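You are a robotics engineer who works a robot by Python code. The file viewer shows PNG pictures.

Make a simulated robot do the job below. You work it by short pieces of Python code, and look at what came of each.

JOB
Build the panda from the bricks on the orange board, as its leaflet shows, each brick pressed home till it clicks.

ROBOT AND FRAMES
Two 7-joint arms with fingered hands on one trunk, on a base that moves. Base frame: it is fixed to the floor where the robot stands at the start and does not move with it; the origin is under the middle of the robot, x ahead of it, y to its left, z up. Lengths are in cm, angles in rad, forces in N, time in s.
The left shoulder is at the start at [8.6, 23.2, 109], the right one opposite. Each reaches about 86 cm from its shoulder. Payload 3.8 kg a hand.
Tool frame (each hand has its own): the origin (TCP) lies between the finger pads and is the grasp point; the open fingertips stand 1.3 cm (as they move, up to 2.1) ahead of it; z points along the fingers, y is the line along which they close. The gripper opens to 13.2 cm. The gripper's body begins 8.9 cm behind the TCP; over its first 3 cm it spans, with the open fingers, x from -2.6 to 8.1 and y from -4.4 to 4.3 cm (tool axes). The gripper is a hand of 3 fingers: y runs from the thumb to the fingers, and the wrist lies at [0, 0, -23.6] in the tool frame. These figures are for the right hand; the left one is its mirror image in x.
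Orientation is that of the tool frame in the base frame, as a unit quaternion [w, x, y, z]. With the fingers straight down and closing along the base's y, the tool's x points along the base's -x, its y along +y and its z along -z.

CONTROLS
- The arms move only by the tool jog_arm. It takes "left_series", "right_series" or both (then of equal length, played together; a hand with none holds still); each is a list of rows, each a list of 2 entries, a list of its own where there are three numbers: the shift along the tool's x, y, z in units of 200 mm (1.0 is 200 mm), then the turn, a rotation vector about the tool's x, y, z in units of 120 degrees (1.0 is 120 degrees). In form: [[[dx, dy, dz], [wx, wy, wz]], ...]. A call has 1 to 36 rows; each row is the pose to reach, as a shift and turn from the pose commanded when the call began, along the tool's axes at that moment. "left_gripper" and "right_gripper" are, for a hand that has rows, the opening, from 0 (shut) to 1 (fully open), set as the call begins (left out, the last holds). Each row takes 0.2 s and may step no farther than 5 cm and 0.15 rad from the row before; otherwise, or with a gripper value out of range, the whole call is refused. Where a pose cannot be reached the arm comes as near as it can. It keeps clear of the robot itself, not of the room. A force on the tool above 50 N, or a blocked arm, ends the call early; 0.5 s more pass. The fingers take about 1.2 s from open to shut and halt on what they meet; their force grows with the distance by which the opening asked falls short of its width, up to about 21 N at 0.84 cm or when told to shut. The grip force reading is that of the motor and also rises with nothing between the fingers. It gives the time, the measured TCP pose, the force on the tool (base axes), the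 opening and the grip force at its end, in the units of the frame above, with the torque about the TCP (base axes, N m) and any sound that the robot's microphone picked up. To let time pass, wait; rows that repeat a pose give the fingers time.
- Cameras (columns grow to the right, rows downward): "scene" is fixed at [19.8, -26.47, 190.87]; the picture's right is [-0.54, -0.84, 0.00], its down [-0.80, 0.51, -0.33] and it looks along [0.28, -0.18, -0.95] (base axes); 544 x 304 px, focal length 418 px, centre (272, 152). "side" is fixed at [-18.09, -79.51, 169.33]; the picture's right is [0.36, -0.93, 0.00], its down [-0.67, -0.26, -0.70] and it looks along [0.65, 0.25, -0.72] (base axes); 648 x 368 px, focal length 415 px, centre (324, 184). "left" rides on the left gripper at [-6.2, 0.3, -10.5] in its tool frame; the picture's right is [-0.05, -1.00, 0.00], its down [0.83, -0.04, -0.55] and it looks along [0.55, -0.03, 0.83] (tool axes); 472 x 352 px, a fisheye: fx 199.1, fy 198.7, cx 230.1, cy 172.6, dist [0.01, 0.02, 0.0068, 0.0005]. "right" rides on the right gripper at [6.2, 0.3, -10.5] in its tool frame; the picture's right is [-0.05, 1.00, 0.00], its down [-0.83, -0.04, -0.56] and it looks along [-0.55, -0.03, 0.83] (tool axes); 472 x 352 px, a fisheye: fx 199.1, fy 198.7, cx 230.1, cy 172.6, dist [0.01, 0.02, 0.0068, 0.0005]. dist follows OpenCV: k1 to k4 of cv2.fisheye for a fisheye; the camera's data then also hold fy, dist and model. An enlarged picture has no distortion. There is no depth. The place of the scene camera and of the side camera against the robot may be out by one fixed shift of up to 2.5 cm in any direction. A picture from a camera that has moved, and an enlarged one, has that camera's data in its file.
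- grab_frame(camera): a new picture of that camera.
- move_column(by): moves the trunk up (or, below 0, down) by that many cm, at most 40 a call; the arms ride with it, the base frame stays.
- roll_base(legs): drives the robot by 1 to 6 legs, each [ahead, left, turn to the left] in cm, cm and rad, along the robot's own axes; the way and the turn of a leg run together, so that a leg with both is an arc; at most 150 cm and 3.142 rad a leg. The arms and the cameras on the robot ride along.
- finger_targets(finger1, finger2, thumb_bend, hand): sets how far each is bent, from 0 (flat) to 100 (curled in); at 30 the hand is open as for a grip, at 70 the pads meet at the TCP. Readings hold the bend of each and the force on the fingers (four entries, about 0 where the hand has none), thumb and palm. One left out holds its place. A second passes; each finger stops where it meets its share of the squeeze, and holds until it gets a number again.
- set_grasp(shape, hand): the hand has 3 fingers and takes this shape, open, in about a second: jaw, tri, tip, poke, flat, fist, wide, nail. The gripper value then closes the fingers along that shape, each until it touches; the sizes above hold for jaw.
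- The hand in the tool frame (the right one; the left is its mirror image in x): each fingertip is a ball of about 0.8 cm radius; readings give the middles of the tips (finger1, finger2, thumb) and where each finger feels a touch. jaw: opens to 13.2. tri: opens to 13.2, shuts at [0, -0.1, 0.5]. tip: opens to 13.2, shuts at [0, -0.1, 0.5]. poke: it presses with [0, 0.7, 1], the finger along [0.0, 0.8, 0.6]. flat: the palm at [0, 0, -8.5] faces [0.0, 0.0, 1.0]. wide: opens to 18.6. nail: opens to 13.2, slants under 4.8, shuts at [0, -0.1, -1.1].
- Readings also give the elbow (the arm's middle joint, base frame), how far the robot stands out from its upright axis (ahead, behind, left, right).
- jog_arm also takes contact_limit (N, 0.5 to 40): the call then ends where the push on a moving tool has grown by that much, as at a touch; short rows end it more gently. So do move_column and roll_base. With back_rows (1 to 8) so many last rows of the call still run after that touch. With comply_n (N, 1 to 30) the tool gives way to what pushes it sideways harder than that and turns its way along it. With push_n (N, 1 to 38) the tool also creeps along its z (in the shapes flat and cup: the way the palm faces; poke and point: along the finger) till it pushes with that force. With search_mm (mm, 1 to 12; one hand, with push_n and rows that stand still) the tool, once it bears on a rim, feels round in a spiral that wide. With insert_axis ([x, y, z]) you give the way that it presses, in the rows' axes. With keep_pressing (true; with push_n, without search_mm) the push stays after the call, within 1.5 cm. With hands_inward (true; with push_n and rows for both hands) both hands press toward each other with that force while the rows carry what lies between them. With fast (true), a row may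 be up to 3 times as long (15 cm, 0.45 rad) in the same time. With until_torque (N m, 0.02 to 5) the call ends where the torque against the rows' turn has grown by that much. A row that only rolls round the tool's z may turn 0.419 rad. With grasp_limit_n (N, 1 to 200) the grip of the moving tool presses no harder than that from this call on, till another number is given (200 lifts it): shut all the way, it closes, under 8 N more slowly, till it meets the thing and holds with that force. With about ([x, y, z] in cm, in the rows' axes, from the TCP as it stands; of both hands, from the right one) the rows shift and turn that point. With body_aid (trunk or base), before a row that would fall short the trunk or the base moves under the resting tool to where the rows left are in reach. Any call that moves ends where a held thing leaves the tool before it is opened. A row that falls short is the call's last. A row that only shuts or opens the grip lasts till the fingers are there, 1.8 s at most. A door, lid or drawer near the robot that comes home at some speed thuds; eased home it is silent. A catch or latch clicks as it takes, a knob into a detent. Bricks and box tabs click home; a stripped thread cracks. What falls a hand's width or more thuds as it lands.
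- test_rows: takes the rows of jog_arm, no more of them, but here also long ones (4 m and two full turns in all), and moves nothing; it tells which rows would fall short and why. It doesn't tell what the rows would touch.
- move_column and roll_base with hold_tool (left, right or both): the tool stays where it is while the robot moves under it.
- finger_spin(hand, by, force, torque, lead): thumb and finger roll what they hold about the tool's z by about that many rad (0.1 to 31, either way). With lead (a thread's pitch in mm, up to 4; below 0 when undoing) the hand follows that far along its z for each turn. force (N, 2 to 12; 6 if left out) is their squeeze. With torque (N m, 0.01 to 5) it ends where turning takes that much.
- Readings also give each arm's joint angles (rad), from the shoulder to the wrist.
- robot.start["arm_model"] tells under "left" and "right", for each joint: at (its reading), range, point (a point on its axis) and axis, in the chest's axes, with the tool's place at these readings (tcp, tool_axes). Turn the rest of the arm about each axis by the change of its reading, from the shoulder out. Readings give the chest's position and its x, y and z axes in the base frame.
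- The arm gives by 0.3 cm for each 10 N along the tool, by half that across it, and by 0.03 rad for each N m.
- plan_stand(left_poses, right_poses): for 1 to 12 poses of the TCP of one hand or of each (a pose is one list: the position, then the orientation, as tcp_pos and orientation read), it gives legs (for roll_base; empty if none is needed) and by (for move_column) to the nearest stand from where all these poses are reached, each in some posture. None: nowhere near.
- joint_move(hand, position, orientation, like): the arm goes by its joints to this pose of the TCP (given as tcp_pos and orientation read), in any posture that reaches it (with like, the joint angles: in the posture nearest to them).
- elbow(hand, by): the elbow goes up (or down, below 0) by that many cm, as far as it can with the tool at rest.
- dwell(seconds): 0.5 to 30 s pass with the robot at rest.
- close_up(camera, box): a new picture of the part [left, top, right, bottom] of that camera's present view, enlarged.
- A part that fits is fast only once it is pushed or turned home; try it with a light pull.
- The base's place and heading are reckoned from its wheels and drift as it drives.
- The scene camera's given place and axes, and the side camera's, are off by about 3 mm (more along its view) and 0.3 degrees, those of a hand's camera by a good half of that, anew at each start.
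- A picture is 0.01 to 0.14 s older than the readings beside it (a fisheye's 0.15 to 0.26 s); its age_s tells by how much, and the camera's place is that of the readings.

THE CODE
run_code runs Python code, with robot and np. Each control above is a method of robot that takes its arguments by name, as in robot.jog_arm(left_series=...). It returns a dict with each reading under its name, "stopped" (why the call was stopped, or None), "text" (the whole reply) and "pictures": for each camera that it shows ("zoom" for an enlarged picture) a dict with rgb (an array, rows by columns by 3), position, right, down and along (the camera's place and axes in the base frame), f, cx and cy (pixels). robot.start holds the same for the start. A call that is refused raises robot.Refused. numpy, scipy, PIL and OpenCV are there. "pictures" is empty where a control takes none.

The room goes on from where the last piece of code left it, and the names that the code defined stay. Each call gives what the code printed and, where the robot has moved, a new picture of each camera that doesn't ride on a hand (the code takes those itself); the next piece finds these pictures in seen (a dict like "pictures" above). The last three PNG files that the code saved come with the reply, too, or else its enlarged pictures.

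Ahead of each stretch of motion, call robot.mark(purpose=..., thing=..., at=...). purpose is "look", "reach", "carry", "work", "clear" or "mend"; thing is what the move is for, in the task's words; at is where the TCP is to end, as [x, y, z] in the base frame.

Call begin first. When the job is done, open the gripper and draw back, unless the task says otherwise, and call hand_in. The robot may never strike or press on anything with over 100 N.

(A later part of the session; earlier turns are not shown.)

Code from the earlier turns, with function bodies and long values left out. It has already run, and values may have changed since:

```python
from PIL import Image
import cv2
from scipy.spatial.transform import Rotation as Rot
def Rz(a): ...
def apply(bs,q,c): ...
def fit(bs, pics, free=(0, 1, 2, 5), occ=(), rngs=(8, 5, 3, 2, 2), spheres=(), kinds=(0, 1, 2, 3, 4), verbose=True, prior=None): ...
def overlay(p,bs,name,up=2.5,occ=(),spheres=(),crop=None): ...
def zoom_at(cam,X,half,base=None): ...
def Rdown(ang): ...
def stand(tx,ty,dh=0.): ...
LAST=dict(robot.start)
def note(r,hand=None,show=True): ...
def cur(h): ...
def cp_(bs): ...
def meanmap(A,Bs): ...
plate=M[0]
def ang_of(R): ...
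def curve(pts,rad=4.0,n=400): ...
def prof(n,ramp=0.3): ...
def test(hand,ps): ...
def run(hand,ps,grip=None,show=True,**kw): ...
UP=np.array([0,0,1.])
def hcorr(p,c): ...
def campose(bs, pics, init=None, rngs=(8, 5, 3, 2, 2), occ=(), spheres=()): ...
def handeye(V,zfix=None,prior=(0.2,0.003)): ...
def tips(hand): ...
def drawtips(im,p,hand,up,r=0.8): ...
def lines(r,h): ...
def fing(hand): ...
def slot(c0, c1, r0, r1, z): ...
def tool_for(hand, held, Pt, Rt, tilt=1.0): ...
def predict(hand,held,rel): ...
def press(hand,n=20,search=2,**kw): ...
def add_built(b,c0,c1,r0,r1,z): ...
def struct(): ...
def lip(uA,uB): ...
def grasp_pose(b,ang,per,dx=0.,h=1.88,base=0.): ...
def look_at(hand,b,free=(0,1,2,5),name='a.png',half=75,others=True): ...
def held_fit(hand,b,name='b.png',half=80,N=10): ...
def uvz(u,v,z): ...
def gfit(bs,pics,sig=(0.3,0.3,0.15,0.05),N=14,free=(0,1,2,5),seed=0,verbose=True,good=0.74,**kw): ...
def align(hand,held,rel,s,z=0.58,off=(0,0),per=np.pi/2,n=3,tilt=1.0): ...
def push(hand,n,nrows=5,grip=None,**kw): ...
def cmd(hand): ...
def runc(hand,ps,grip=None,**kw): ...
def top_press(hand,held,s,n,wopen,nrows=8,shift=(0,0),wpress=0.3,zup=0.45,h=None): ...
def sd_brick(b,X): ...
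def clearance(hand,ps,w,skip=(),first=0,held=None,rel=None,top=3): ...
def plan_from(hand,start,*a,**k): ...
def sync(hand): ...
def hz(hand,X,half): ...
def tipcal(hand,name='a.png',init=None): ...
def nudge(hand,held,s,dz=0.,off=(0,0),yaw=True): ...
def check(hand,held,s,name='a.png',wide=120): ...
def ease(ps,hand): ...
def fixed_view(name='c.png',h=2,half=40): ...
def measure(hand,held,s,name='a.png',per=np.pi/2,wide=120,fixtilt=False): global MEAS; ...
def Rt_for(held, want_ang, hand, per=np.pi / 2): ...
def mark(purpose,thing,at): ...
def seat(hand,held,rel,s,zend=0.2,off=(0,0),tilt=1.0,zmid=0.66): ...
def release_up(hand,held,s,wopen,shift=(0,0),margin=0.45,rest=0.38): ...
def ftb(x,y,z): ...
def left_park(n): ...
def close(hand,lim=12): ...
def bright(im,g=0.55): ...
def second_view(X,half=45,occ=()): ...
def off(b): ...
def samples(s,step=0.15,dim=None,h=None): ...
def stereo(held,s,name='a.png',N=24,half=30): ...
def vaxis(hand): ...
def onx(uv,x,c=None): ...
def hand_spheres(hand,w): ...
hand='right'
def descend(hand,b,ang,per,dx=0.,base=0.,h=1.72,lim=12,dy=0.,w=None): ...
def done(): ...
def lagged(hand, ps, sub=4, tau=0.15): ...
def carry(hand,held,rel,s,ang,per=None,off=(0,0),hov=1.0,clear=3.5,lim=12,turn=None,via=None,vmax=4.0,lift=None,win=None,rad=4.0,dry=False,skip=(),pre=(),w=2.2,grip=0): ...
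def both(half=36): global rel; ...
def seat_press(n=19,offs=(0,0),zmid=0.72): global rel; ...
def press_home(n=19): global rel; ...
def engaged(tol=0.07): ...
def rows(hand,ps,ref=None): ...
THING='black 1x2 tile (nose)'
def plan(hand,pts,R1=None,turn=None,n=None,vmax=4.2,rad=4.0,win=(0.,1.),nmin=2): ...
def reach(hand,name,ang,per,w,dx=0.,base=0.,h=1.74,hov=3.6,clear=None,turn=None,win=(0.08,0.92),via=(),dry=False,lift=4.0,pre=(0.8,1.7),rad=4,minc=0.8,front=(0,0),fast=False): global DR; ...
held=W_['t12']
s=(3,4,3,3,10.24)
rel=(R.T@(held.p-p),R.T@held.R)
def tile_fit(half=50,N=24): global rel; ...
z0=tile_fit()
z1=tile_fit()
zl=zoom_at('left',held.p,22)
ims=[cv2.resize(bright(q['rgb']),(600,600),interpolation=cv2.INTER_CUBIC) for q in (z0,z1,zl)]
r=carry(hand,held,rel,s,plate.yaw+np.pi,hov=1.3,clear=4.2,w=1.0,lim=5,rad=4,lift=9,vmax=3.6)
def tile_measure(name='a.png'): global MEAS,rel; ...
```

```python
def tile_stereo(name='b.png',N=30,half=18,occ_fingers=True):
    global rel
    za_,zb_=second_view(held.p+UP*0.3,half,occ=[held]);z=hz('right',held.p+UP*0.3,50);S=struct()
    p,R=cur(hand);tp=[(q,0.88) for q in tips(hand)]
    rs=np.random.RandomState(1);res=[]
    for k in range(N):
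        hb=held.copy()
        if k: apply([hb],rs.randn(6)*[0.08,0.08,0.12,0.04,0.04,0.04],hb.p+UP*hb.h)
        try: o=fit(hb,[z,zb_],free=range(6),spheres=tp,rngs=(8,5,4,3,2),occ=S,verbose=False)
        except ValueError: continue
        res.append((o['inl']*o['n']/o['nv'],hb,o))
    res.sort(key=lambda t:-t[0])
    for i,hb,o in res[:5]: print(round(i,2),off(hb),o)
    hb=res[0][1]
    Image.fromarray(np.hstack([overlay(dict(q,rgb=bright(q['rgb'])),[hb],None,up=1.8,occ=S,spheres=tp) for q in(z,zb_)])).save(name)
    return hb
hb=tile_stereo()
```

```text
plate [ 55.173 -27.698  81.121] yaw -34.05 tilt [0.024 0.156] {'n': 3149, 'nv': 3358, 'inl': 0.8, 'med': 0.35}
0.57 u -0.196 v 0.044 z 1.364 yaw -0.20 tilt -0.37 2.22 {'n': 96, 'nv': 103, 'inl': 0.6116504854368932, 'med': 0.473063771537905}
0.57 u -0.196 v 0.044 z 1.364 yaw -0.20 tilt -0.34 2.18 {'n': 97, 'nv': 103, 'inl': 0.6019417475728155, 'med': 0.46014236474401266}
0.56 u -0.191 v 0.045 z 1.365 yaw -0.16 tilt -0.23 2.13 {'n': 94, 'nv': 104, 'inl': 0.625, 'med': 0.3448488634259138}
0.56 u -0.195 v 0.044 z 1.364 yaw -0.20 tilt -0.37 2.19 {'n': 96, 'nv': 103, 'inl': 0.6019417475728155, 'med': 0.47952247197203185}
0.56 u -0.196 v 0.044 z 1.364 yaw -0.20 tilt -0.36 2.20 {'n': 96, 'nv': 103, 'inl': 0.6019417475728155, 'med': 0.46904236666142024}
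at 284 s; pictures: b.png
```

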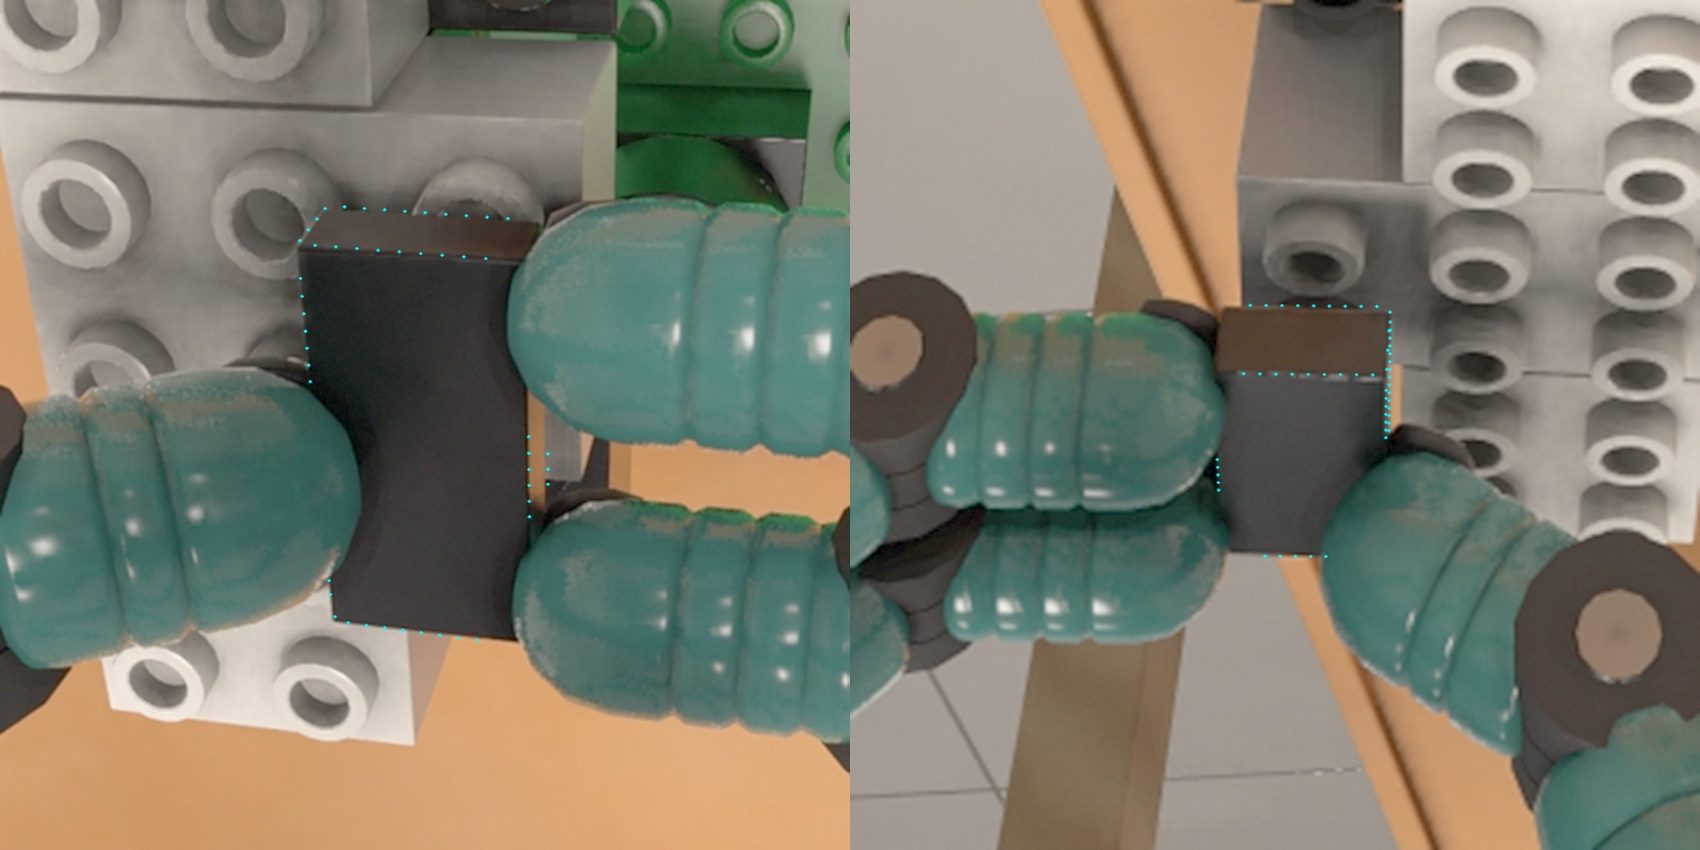

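```python
held.p=hb.p*0.85+held.p*0.15;held.R=Rot.from_matrix([held.R,hb.R]).mean().as_matrix();p,R=cur(hand);rel=(R.T@(held.p-p),R.T@held.R)
print(off(held))
seat(hand,held,rel,s,zend=0.3,zmid=0.75)
tile_measure();hb=tile_stereo()
```

```text
u -0.206 v 0.050 z 1.348 yaw -0.15 tilt -0.13 1.32
seated: F [0.5, -0.1, 1.6] w 0.96 ff [1.4, 3.3, 0.0, 0.0, 5.4, 0.0] t 285.0 None heard None
t12 [ 54.321 -27.364  92.238] yaw -123.56 tilt [-0.384 -0.21 ] {'n': 49, 'nv': 49, 'inl': 0.94, 'med': 0.21}
plate [ 54.86  -27.873  81.062] yaw -33.98 tilt [-0.09   0.024] {'n': 2578, 'nv': 2730, 'inl': 0.78, 'med': 0.28}
u -0.127 v 0.086 z 0.336 yaw 0.42 tilt 0.36 -0.11 | in tool [-0.028 -0.005 -0.233] [  1.6 -13.6] tips [[1.19, -1.34, 0.65], [-1.14, -1.3, 0.48], [0.01, 1.21, 1.3]]
plate [ 55.159 -27.719  81.093] yaw -34.04 tilt [0.002 0.09 ] {'n': 3028, 'nv': 3255, 'inl': 0.78, 'med': 0.33}
0.69 u -0.055 v 0.064 z 0.426 yaw 0.27 tilt -0.44 -0.87 {'n': 94, 'nv': 101, 'inl': 0.7425742574257426, 'med': 0.33070489186494667}
0.67 u -0.056 v 0.063 z 0.427 yaw 0.23 tilt -0.42 -0.81 {'n': 93, 'nv': 101, 'inl': 0.7227722772277227, 'med': 0.3683936332022896}
0.66 u -0.056 v 0.063 z 0.427 yaw 0.31 tilt -0.40 -0.75 {'n': 94, 'nv': 103, 'inl': 0.7281553398058253, 'med': 0.36691341512331865}
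0.66 u -0.056 v 0.063 z 0.427 yaw 0.31 tilt -0.39 -0.74 {'n': 94, 'nv': 102, 'inl': 0.7156862745098039, 'med': 0.405725245195326}
0.65 u -0.055 v 0.065 z 0.426 yaw 0.16 tilt -0.46 -1.05 {'n': 94, 'nv': 101, 'inl': 0.7029702970297029, 'med': 0.337303511553402}
at 285 s; pictures: scene, side, a.png, b.png
```

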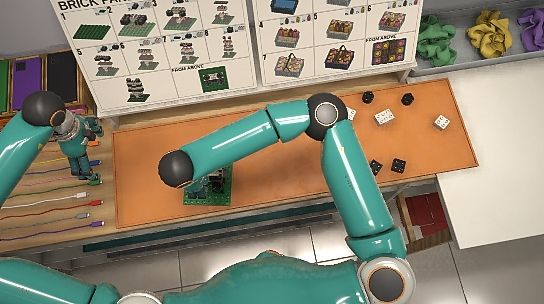

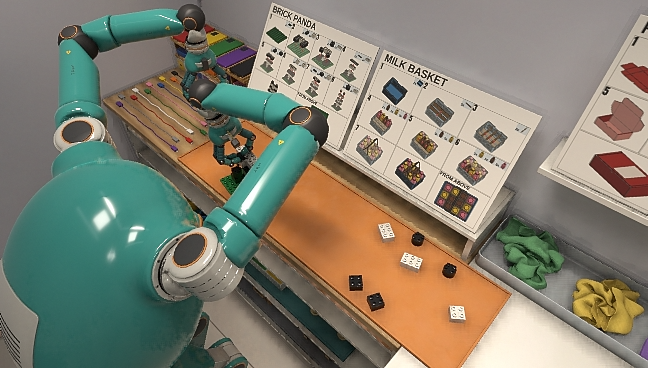

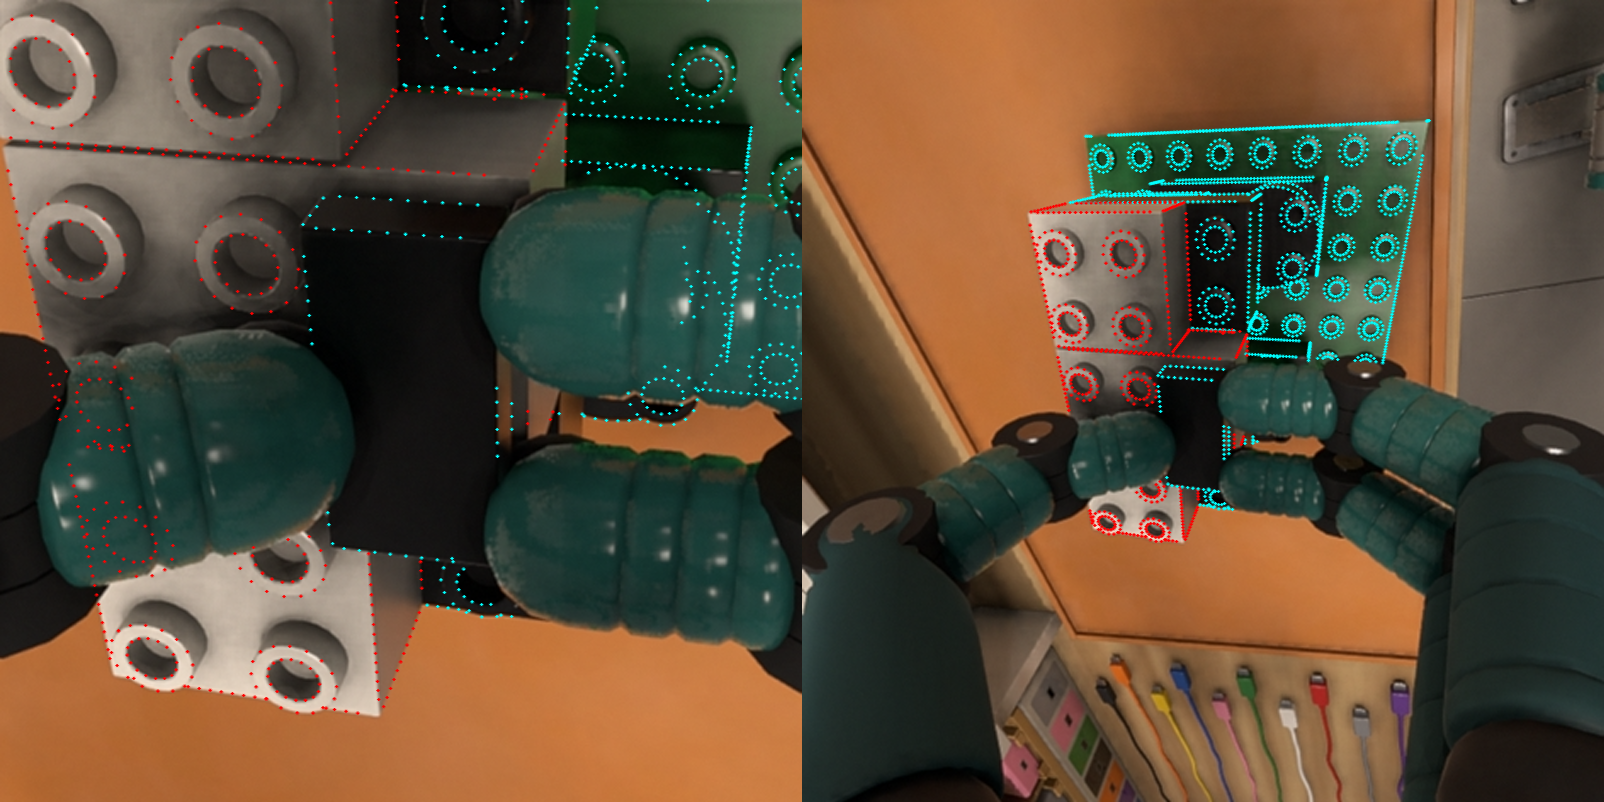

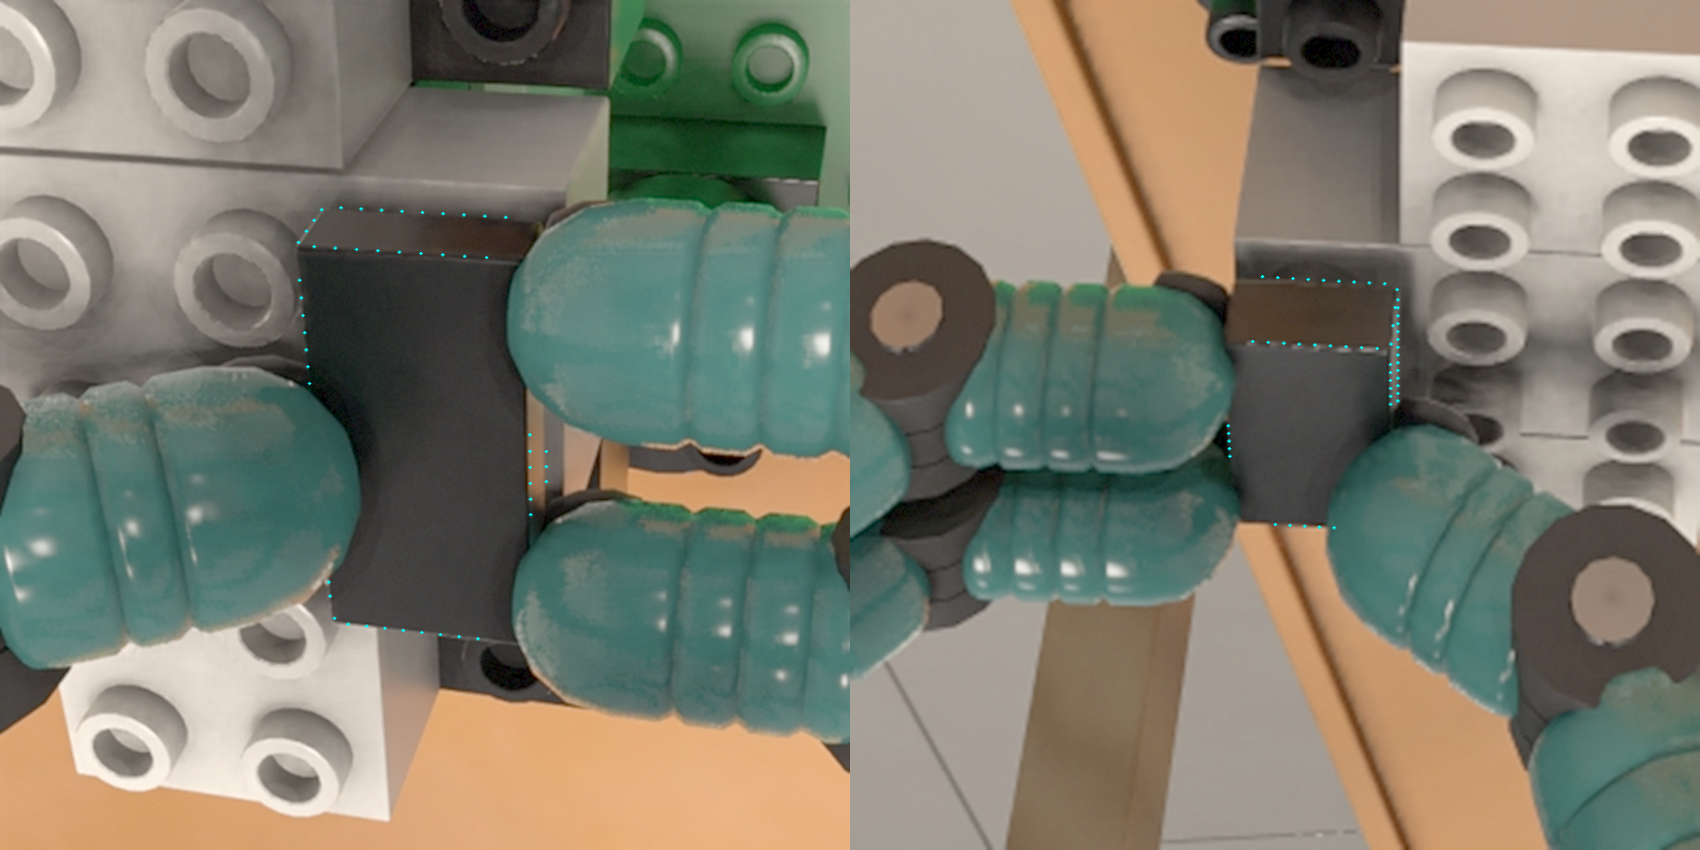

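```python
held.p=hb.p.copy();held.R=hb.R.copy();p,R=cur(hand);rel=(R.T@(held.p-p),R.T@held.R)
nudge(hand,held,s,dz=-0.08,off=(0.015,-0.02),yaw=False)
predict(hand,held,rel)
tile_measure();hb=tile_stereo()
```

```text
nudged by [-0.108 -0.011 -0.08 ] -0.0 F [1.8, 1.4, 1.2] ff [1.5, 2.3, 0.1, 0.0, 5.5, 0.0] None None
t12 [ 54.423 -27.246  92.244] yaw -123.59 tilt [-0.503  0.015] {'n': 47, 'nv': 49, 'inl': 0.9, 'med': 0.17}
plate [ 55.033 -27.75   81.173] yaw -34.10 tilt [-0.035  0.011] {'n': 2637, 'nv': 2789, 'inl': 0.78, 'med': 0.28}
u -0.078 v 0.019 z 0.231 yaw 0.51 tilt 0.26 -0.39 | in tool [-0.044 -0.018 -0.195] [  1.4 -13.3] tips [[1.21, -1.36, 0.68], [-1.13, -1.32, 0.53], [0.03, 1.2, 1.33]]
plate [ 55.223 -27.674  81.098] yaw -34.18 tilt [0.029 0.104] {'n': 2998, 'nv': 3260, 'inl': 0.78, 'med': 0.33}
0.69 u 0.004 v -0.014 z 0.350 yaw 0.10 tilt -0.64 -0.10 {'n': 95, 'nv': 104, 'inl': 0.7596153846153846, 'med': 0.3156139664624246}
0.69 u 0.004 v -0.014 z 0.350 yaw 0.10 tilt -0.64 -0.10 {'n': 95, 'nv': 104, 'inl': 0.7596153846153846, 'med': 0.3160027051532898}
0.69 u 0.004 v -0.014 z 0.350 yaw 0.10 tilt -0.64 -0.10 {'n': 95, 'nv': 104, 'inl': 0.7596153846153846, 'med': 0.3135906697624204}
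0.69 u 0.001 v -0.014 z 0.351 yaw 0.01 tilt -0.65 -0.02 {'n': 97, 'nv': 105, 'inl': 0.7428571428571429, 'med': 0.3122194257670289}
0.69 u 0.004 v -0.014 z 0.350 yaw 0.10 tilt -0.64 -0.11 {'n': 95, 'nv': 104, 'inl': 0.75, 'med': 0.32096773066070494}
at 286 s; pictures: scene, side, a.png, b.png
```

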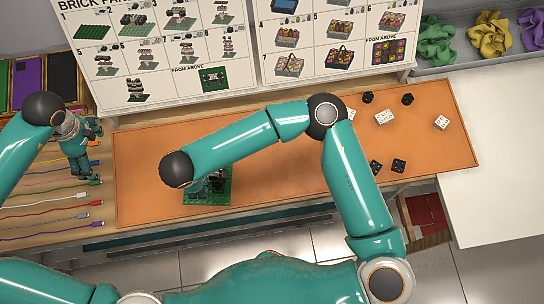

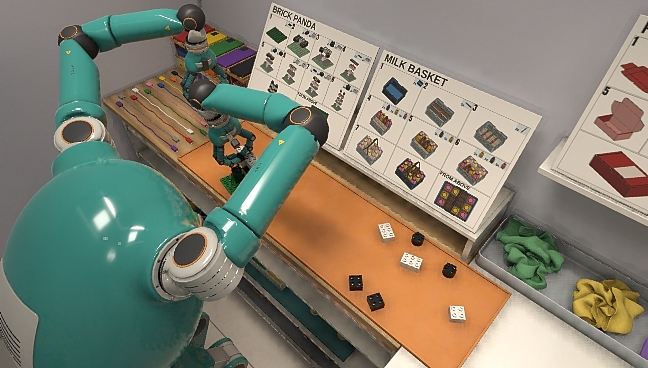

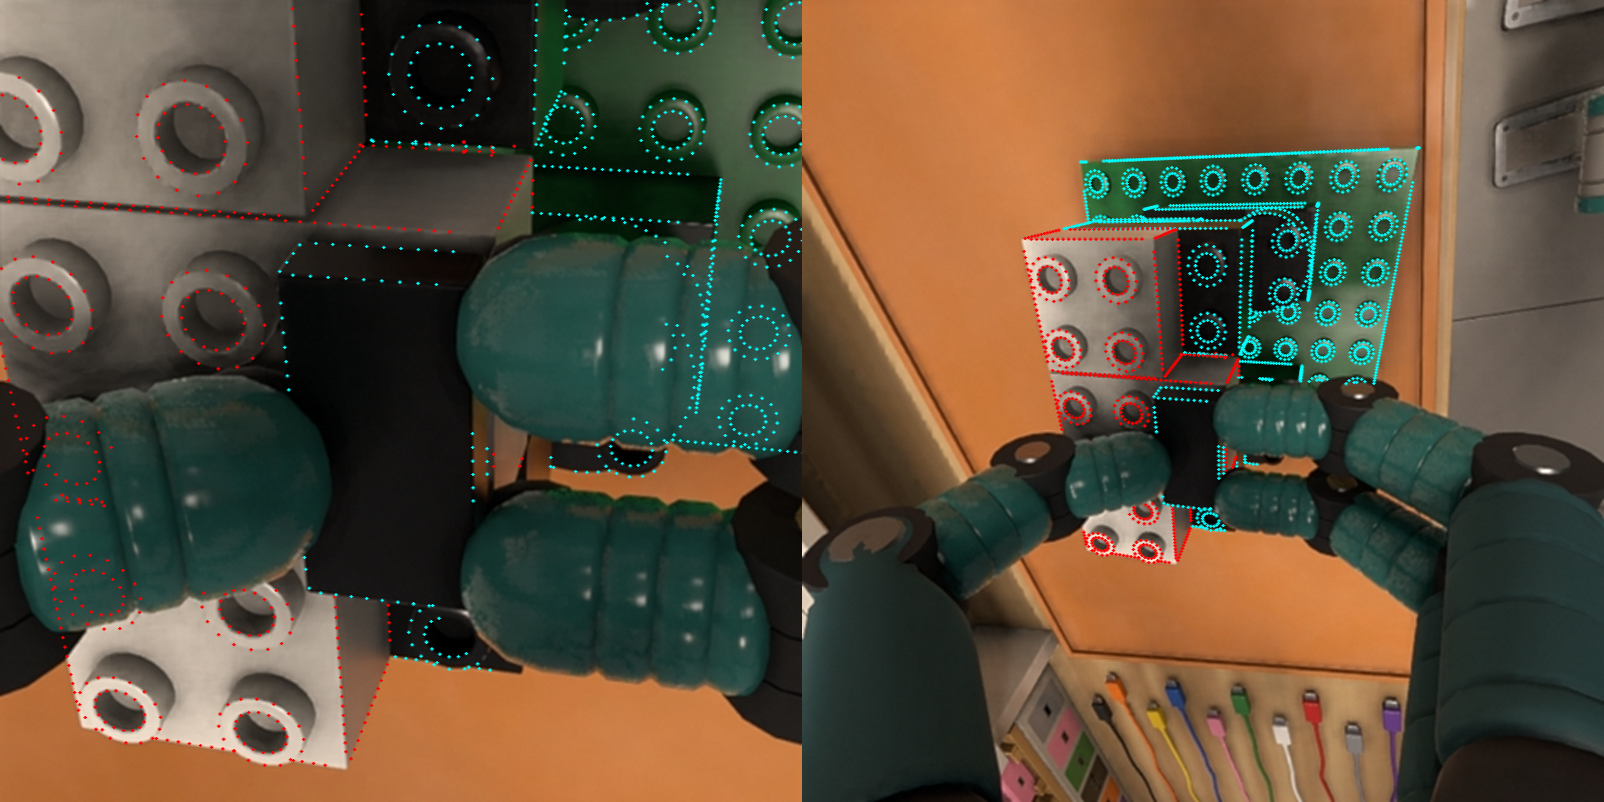

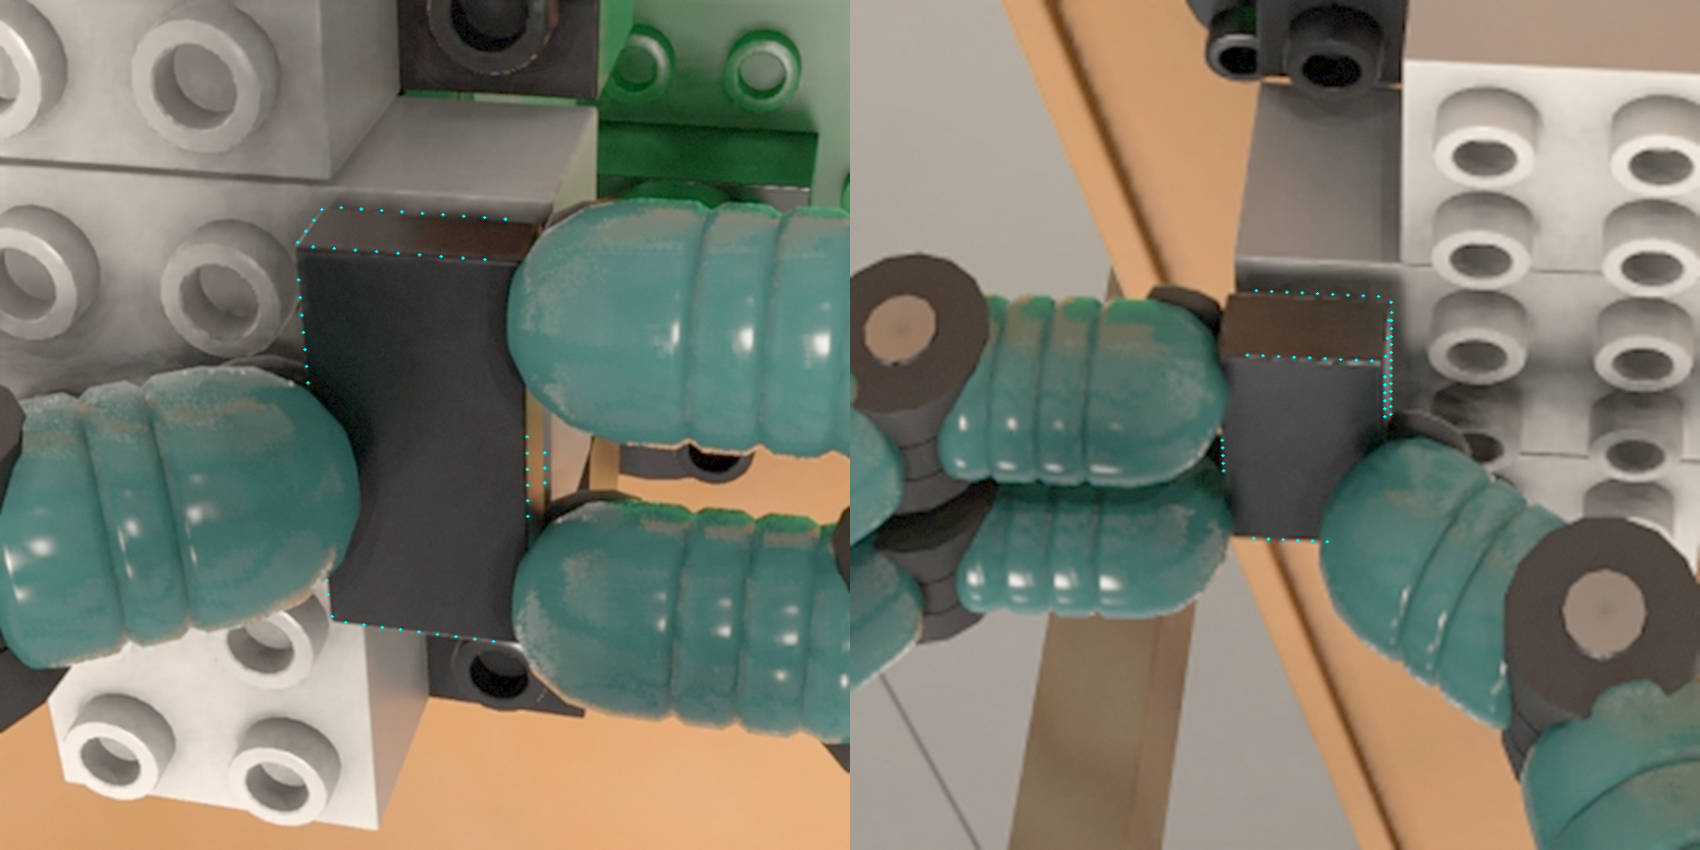

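```python
held.p=hb.p.copy();held.R=hb.R.copy()
p,R=cur(hand);Rv=Rdown(plate.yaw+np.pi)
top=slot(*s)+uvz(0,0.85,1.0+2.45)
mark('work',THING,top-UP*1.6)
ps=[(p,R),(p,R),(p+UP*0.1,R)]+ease(plan(hand,[p+UP*1.8,top],Rv,n=6,rad=1.2,win=(0.3,1.0)),hand)
r=run(hand,ps,grip=3.2/13.2,show=False)
print(r['right_tcp_pos'],top,r['right_contact_force'],r['right_width'],r.get('stopped'),r.get('heard'))
r=note(robot.set_grasp(shape='jaw',hand='right'),'right',False)
print(r['right_width'],r['right_fingertips'],r['right_contact_force'],r.get('heard'))
tile_measure();hb=tile_stereo()
q=(cur(hand)[0]-slot(*s))@plate.R;print('tcp u %.2f v %.2f z %.2f'%(-q[1],q[0],q[2]))
```

```text
[55.09, -27.86, 95.19] [ 55.065 -27.775  95.463] [1.4, 0.1, -0.5] 3.19 None None
12.57 [[1.22, 6.95, 0.67], [-1.29, 7.01, 0.63], [-0.04, -7.17, 0.55]] [-0.3, -0.2, 0.6] None
t12 [ 54.337 -27.284  92.073] yaw -124.57 tilt [-1.692  0.085] {'n': 102, 'nv': 107, 'inl': 0.89, 'med': 0.19}
plate [ 54.972 -27.802  80.98 ] yaw -34.07 tilt [0.022 0.122] {'n': 3947, 'nv': 4058, 'inl': 0.76, 'med': 0.32}
u -0.052 v -0.006 z 0.254 yaw -0.50 tilt 0.99 -1.40 | in tool [-0.11   0.825  3.127] [1.2 1.3] tips [[1.28, -6.07, 2.62], [-1.23, -6.13, 2.61], [0.01, 8.05, 2.4]]
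plate [ 55.188 -27.673  81.126] yaw -34.20 tilt [0.016 0.169] {'n': 3347, 'nv': 3539, 'inl': 0.81, 'med': 0.34}
0.68 u -0.012 v 0.003 z 0.338 yaw 0.03 tilt 0.39 -0.58 {'n': 204, 'nv': 214, 'inl': 0.7149532710280374, 'med': 0.24451746599500163}
0.68 u -0.012 v 0.003 z 0.338 yaw 0.03 tilt 0.39 -0.58 {'n': 204, 'nv': 214, 'inl': 0.7149532710280374, 'med': 0.24303535667598092}
0.68 u -0.012 v 0.003 z 0.338 yaw 0.03 tilt 0.39 -0.59 {'n': 204, 'nv': 214, 'inl': 0.7149532710280374, 'med': 0.24611194532628317}
0.68 u -0.012 v 0.003 z 0.338 yaw 0.04 tilt 0.39 -0.57 {'n': 204, 'nv': 214, 'inl': 0.7102803738317757, 'med': 0.2385424175533353}
0.68 u -0.012 v 0.003 z 0.338 yaw 0.03 tilt 0.39 -0.57 {'n': 204, 'nv': 214, 'inl': 0.7102803738317757, 'med': 0.23975342097388977}
tcp u 0.05 v 0.81 z 3.38
at 290 s; pictures: scene, side, a.png, b.png
```

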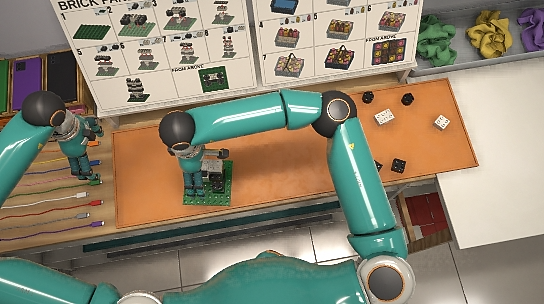

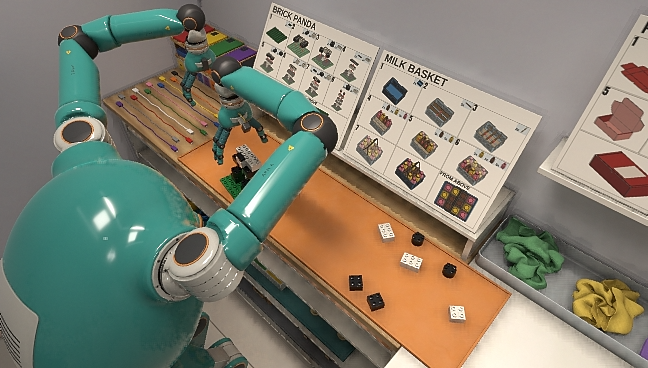

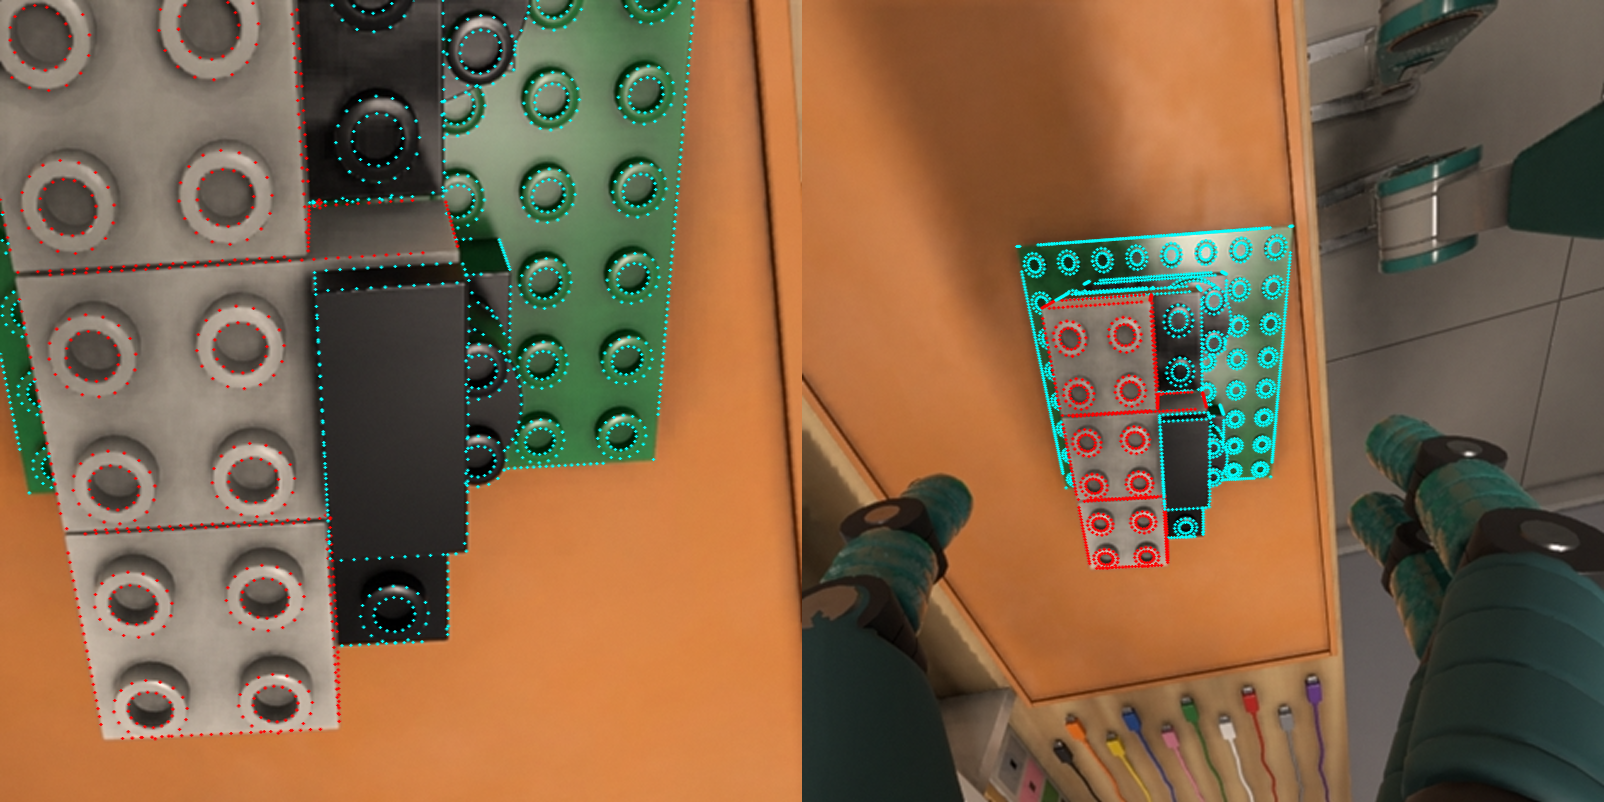

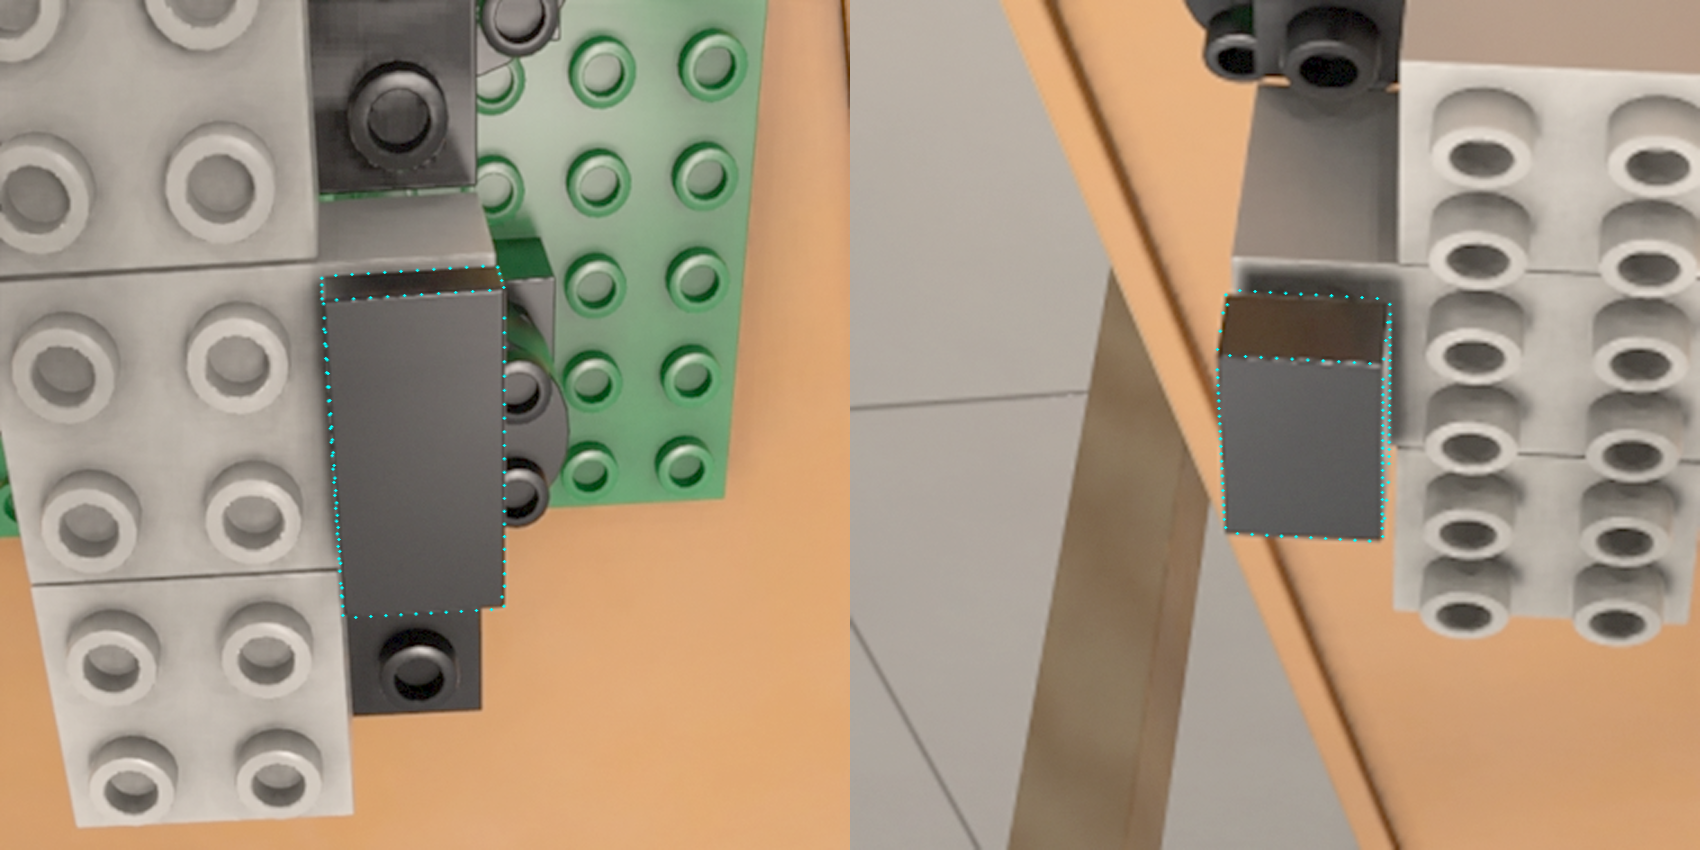

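```python
held.p=hb.p.copy();held.R=hb.R.copy()
p,R=cur(hand);g=slot(*s)+uvz(0,0.85,0.98+1.3+0.3)
ps=[(p+k*(g-p),Rv) for k in (0.05,0.15,0.3,0.5,0.75,0.95,1,1)]
r=run(hand,ps,grip=0.3/13.2,grasp_limit_n=12,show=False)
print(r['right_tcp_pos'],g,r['right_contact_force'],r['right_width'],r['right_fingertips'],r.get('stopped'),r.get('heard'))
z=hz(hand,slot(*s),60);z2=hz(hand,slot(*s),125);sp=fing(hand)
plate.R=Rz(plate.yaw);S=struct();gfit(S,[z2],free=(0,1,2,5),spheres=sp,occ=[held],sig=(0.25,0.25,0.15,0.02),N=6,verbose=False)
fit(S,[z,z2],free=range(6),spheres=sp,occ=[held],rngs=(3,2,2));plate.p=S[0].p;plate.R=S[0].R
q=(tips(hand)-slot(*s))@plate.R;print('tips u,v,z',np.c_[-q[:,1],q[:,0],q[:,2]].round(2))
zl=zoom_at('left',slot(*s)+UP,25)
Image.fromarray(np.hstack([cv2.resize(drawtips(overlay(z,S,None,up=2,spheres=sp),z,hand,2),(800,800)),cv2.resize(bright(zl['rgb']),(800,800),interpolation=cv2.INTER_CUBIC)])).save('a.png')
```

```text
[55.2, -27.72, 94.55] [ 55.018 -27.801  94.4  ] [-0.1, -0.1, -0.5] 8.23 [[1.23, 4.63, 0.48], [-1.26, 4.57, 0.48], [-0.01, -5.3, 0.52]] None None
plate [ 54.988 -27.673  81.028] yaw -34.00 tilt [ 0.058 -0.062] {'n': 4057, 'nv': 4209, 'inl': 0.77, 'med': 0.31}
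tips u,v,z [[ 1.16 -3.82  2.07]
 [-1.33 -3.76  2.08]
 [-0.08  6.11  2.05]]
at 294 s; pictures: scene, side, a.png
```

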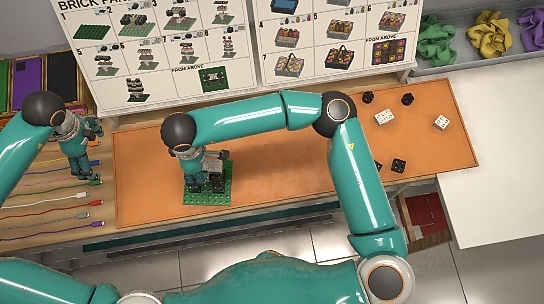

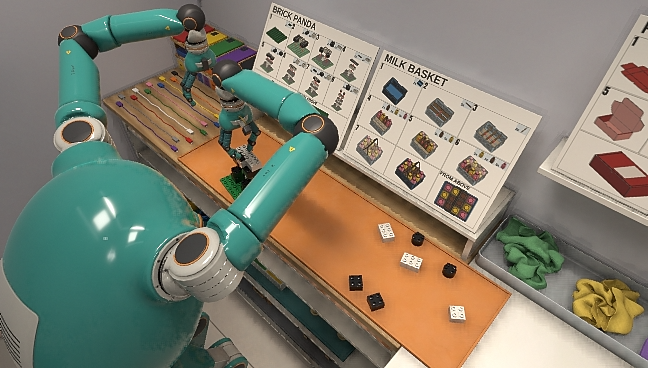

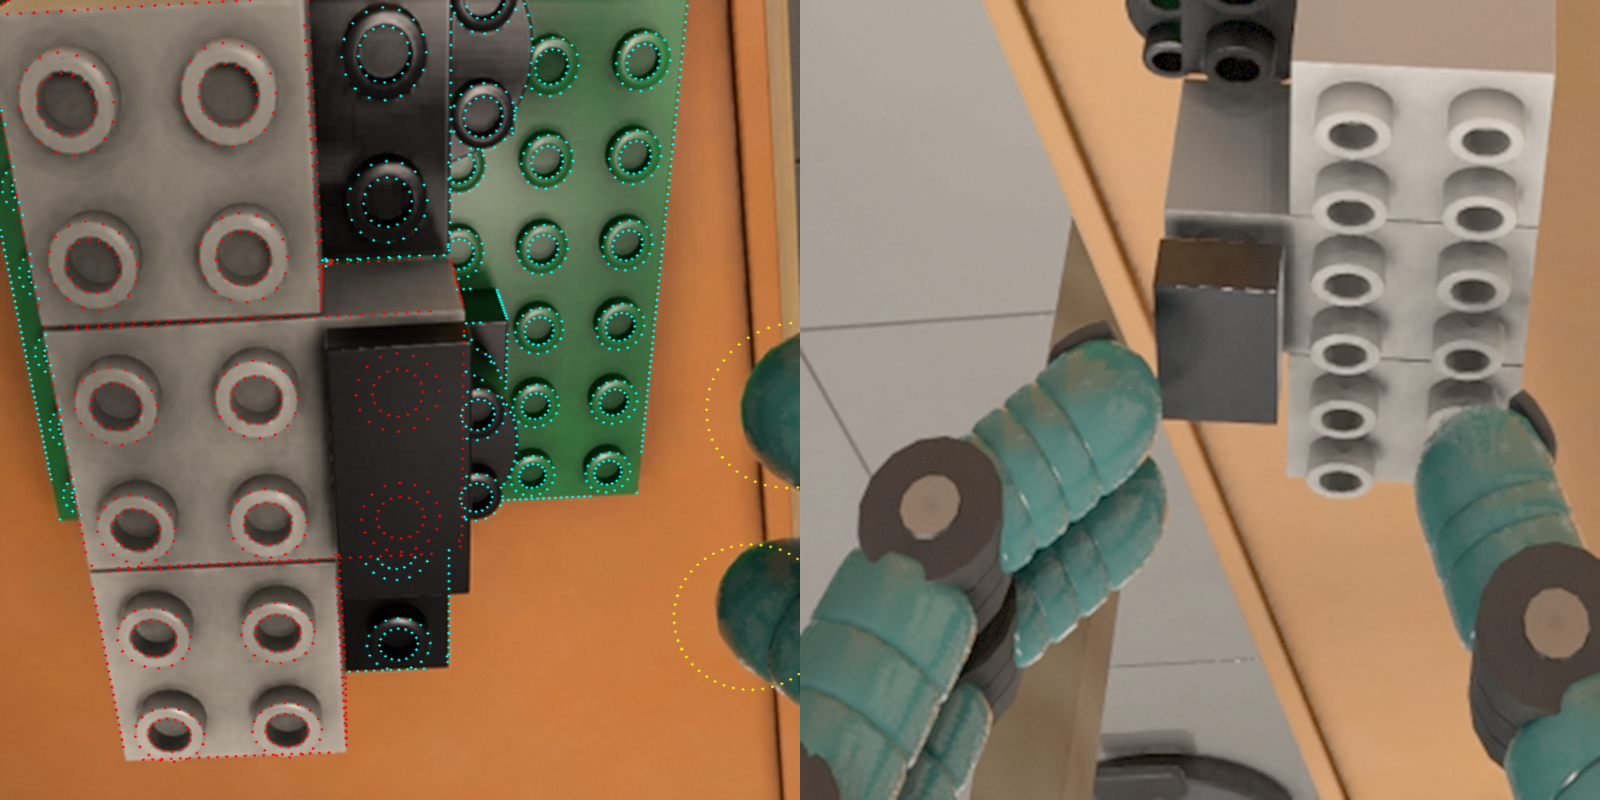

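```python
r=push(hand,8,7,grip=0.3/13.2,grasp_limit_n=200)
def look_tips():
    z=hz(hand,slot(*s),60);z2=hz(hand,slot(*s),125);sp=fing(hand)
    plate.R=Rz(plate.yaw);S=struct();gfit(S,[z2],free=(0,1,2,5),spheres=sp,occ=[held],sig=(0.25,0.25,0.15,0.02),N=6,verbose=False)
    fit(S,[z,z2],free=range(6),spheres=sp,occ=[held],rngs=(3,2,2));plate.p=S[0].p;plate.R=S[0].R
    q=(tips(hand)-slot(*s))@plate.R;print('tips u,v,z',np.c_[-q[:,1],q[:,0],q[:,2]].round(2))
    zl=zoom_at('left',slot(*s)+UP,25)
    Image.fromarray(np.hstack([cv2.resize(drawtips(overlay(z,S,None,up=2,spheres=sp),z,hand,2),(800,800)),cv2.resize(bright(zl['rgb']),(800,800),interpolation=cv2.INTER_CUBIC)])).save('a.png')
look_tips()
```

```text
pushed: moved [ 0.189 -0.154 -0.799] F [1.1, -1.0, 7.7] mean [0.03, -0.13, 4.5] T [-0.01, 0.04, 0.02] w 0.25 g 0.0 ff [3.6, 3.8, 0.0, 0.0, 0.0, 0.1] t 296.4 | stopped: None | heard: click
plate [ 55.056 -27.68   81.074] yaw -34.01 tilt [-0.045 -0.105] {'n': 2872, 'nv': 2987, 'inl': 0.75, 'med': 0.31}
tips u,v,z [[ 1.06 -0.14  1.26]
 [-1.31 -0.03  1.25]
 [-0.12  1.97  1.32]]
at 296 s; pictures: scene, side, a.png
```

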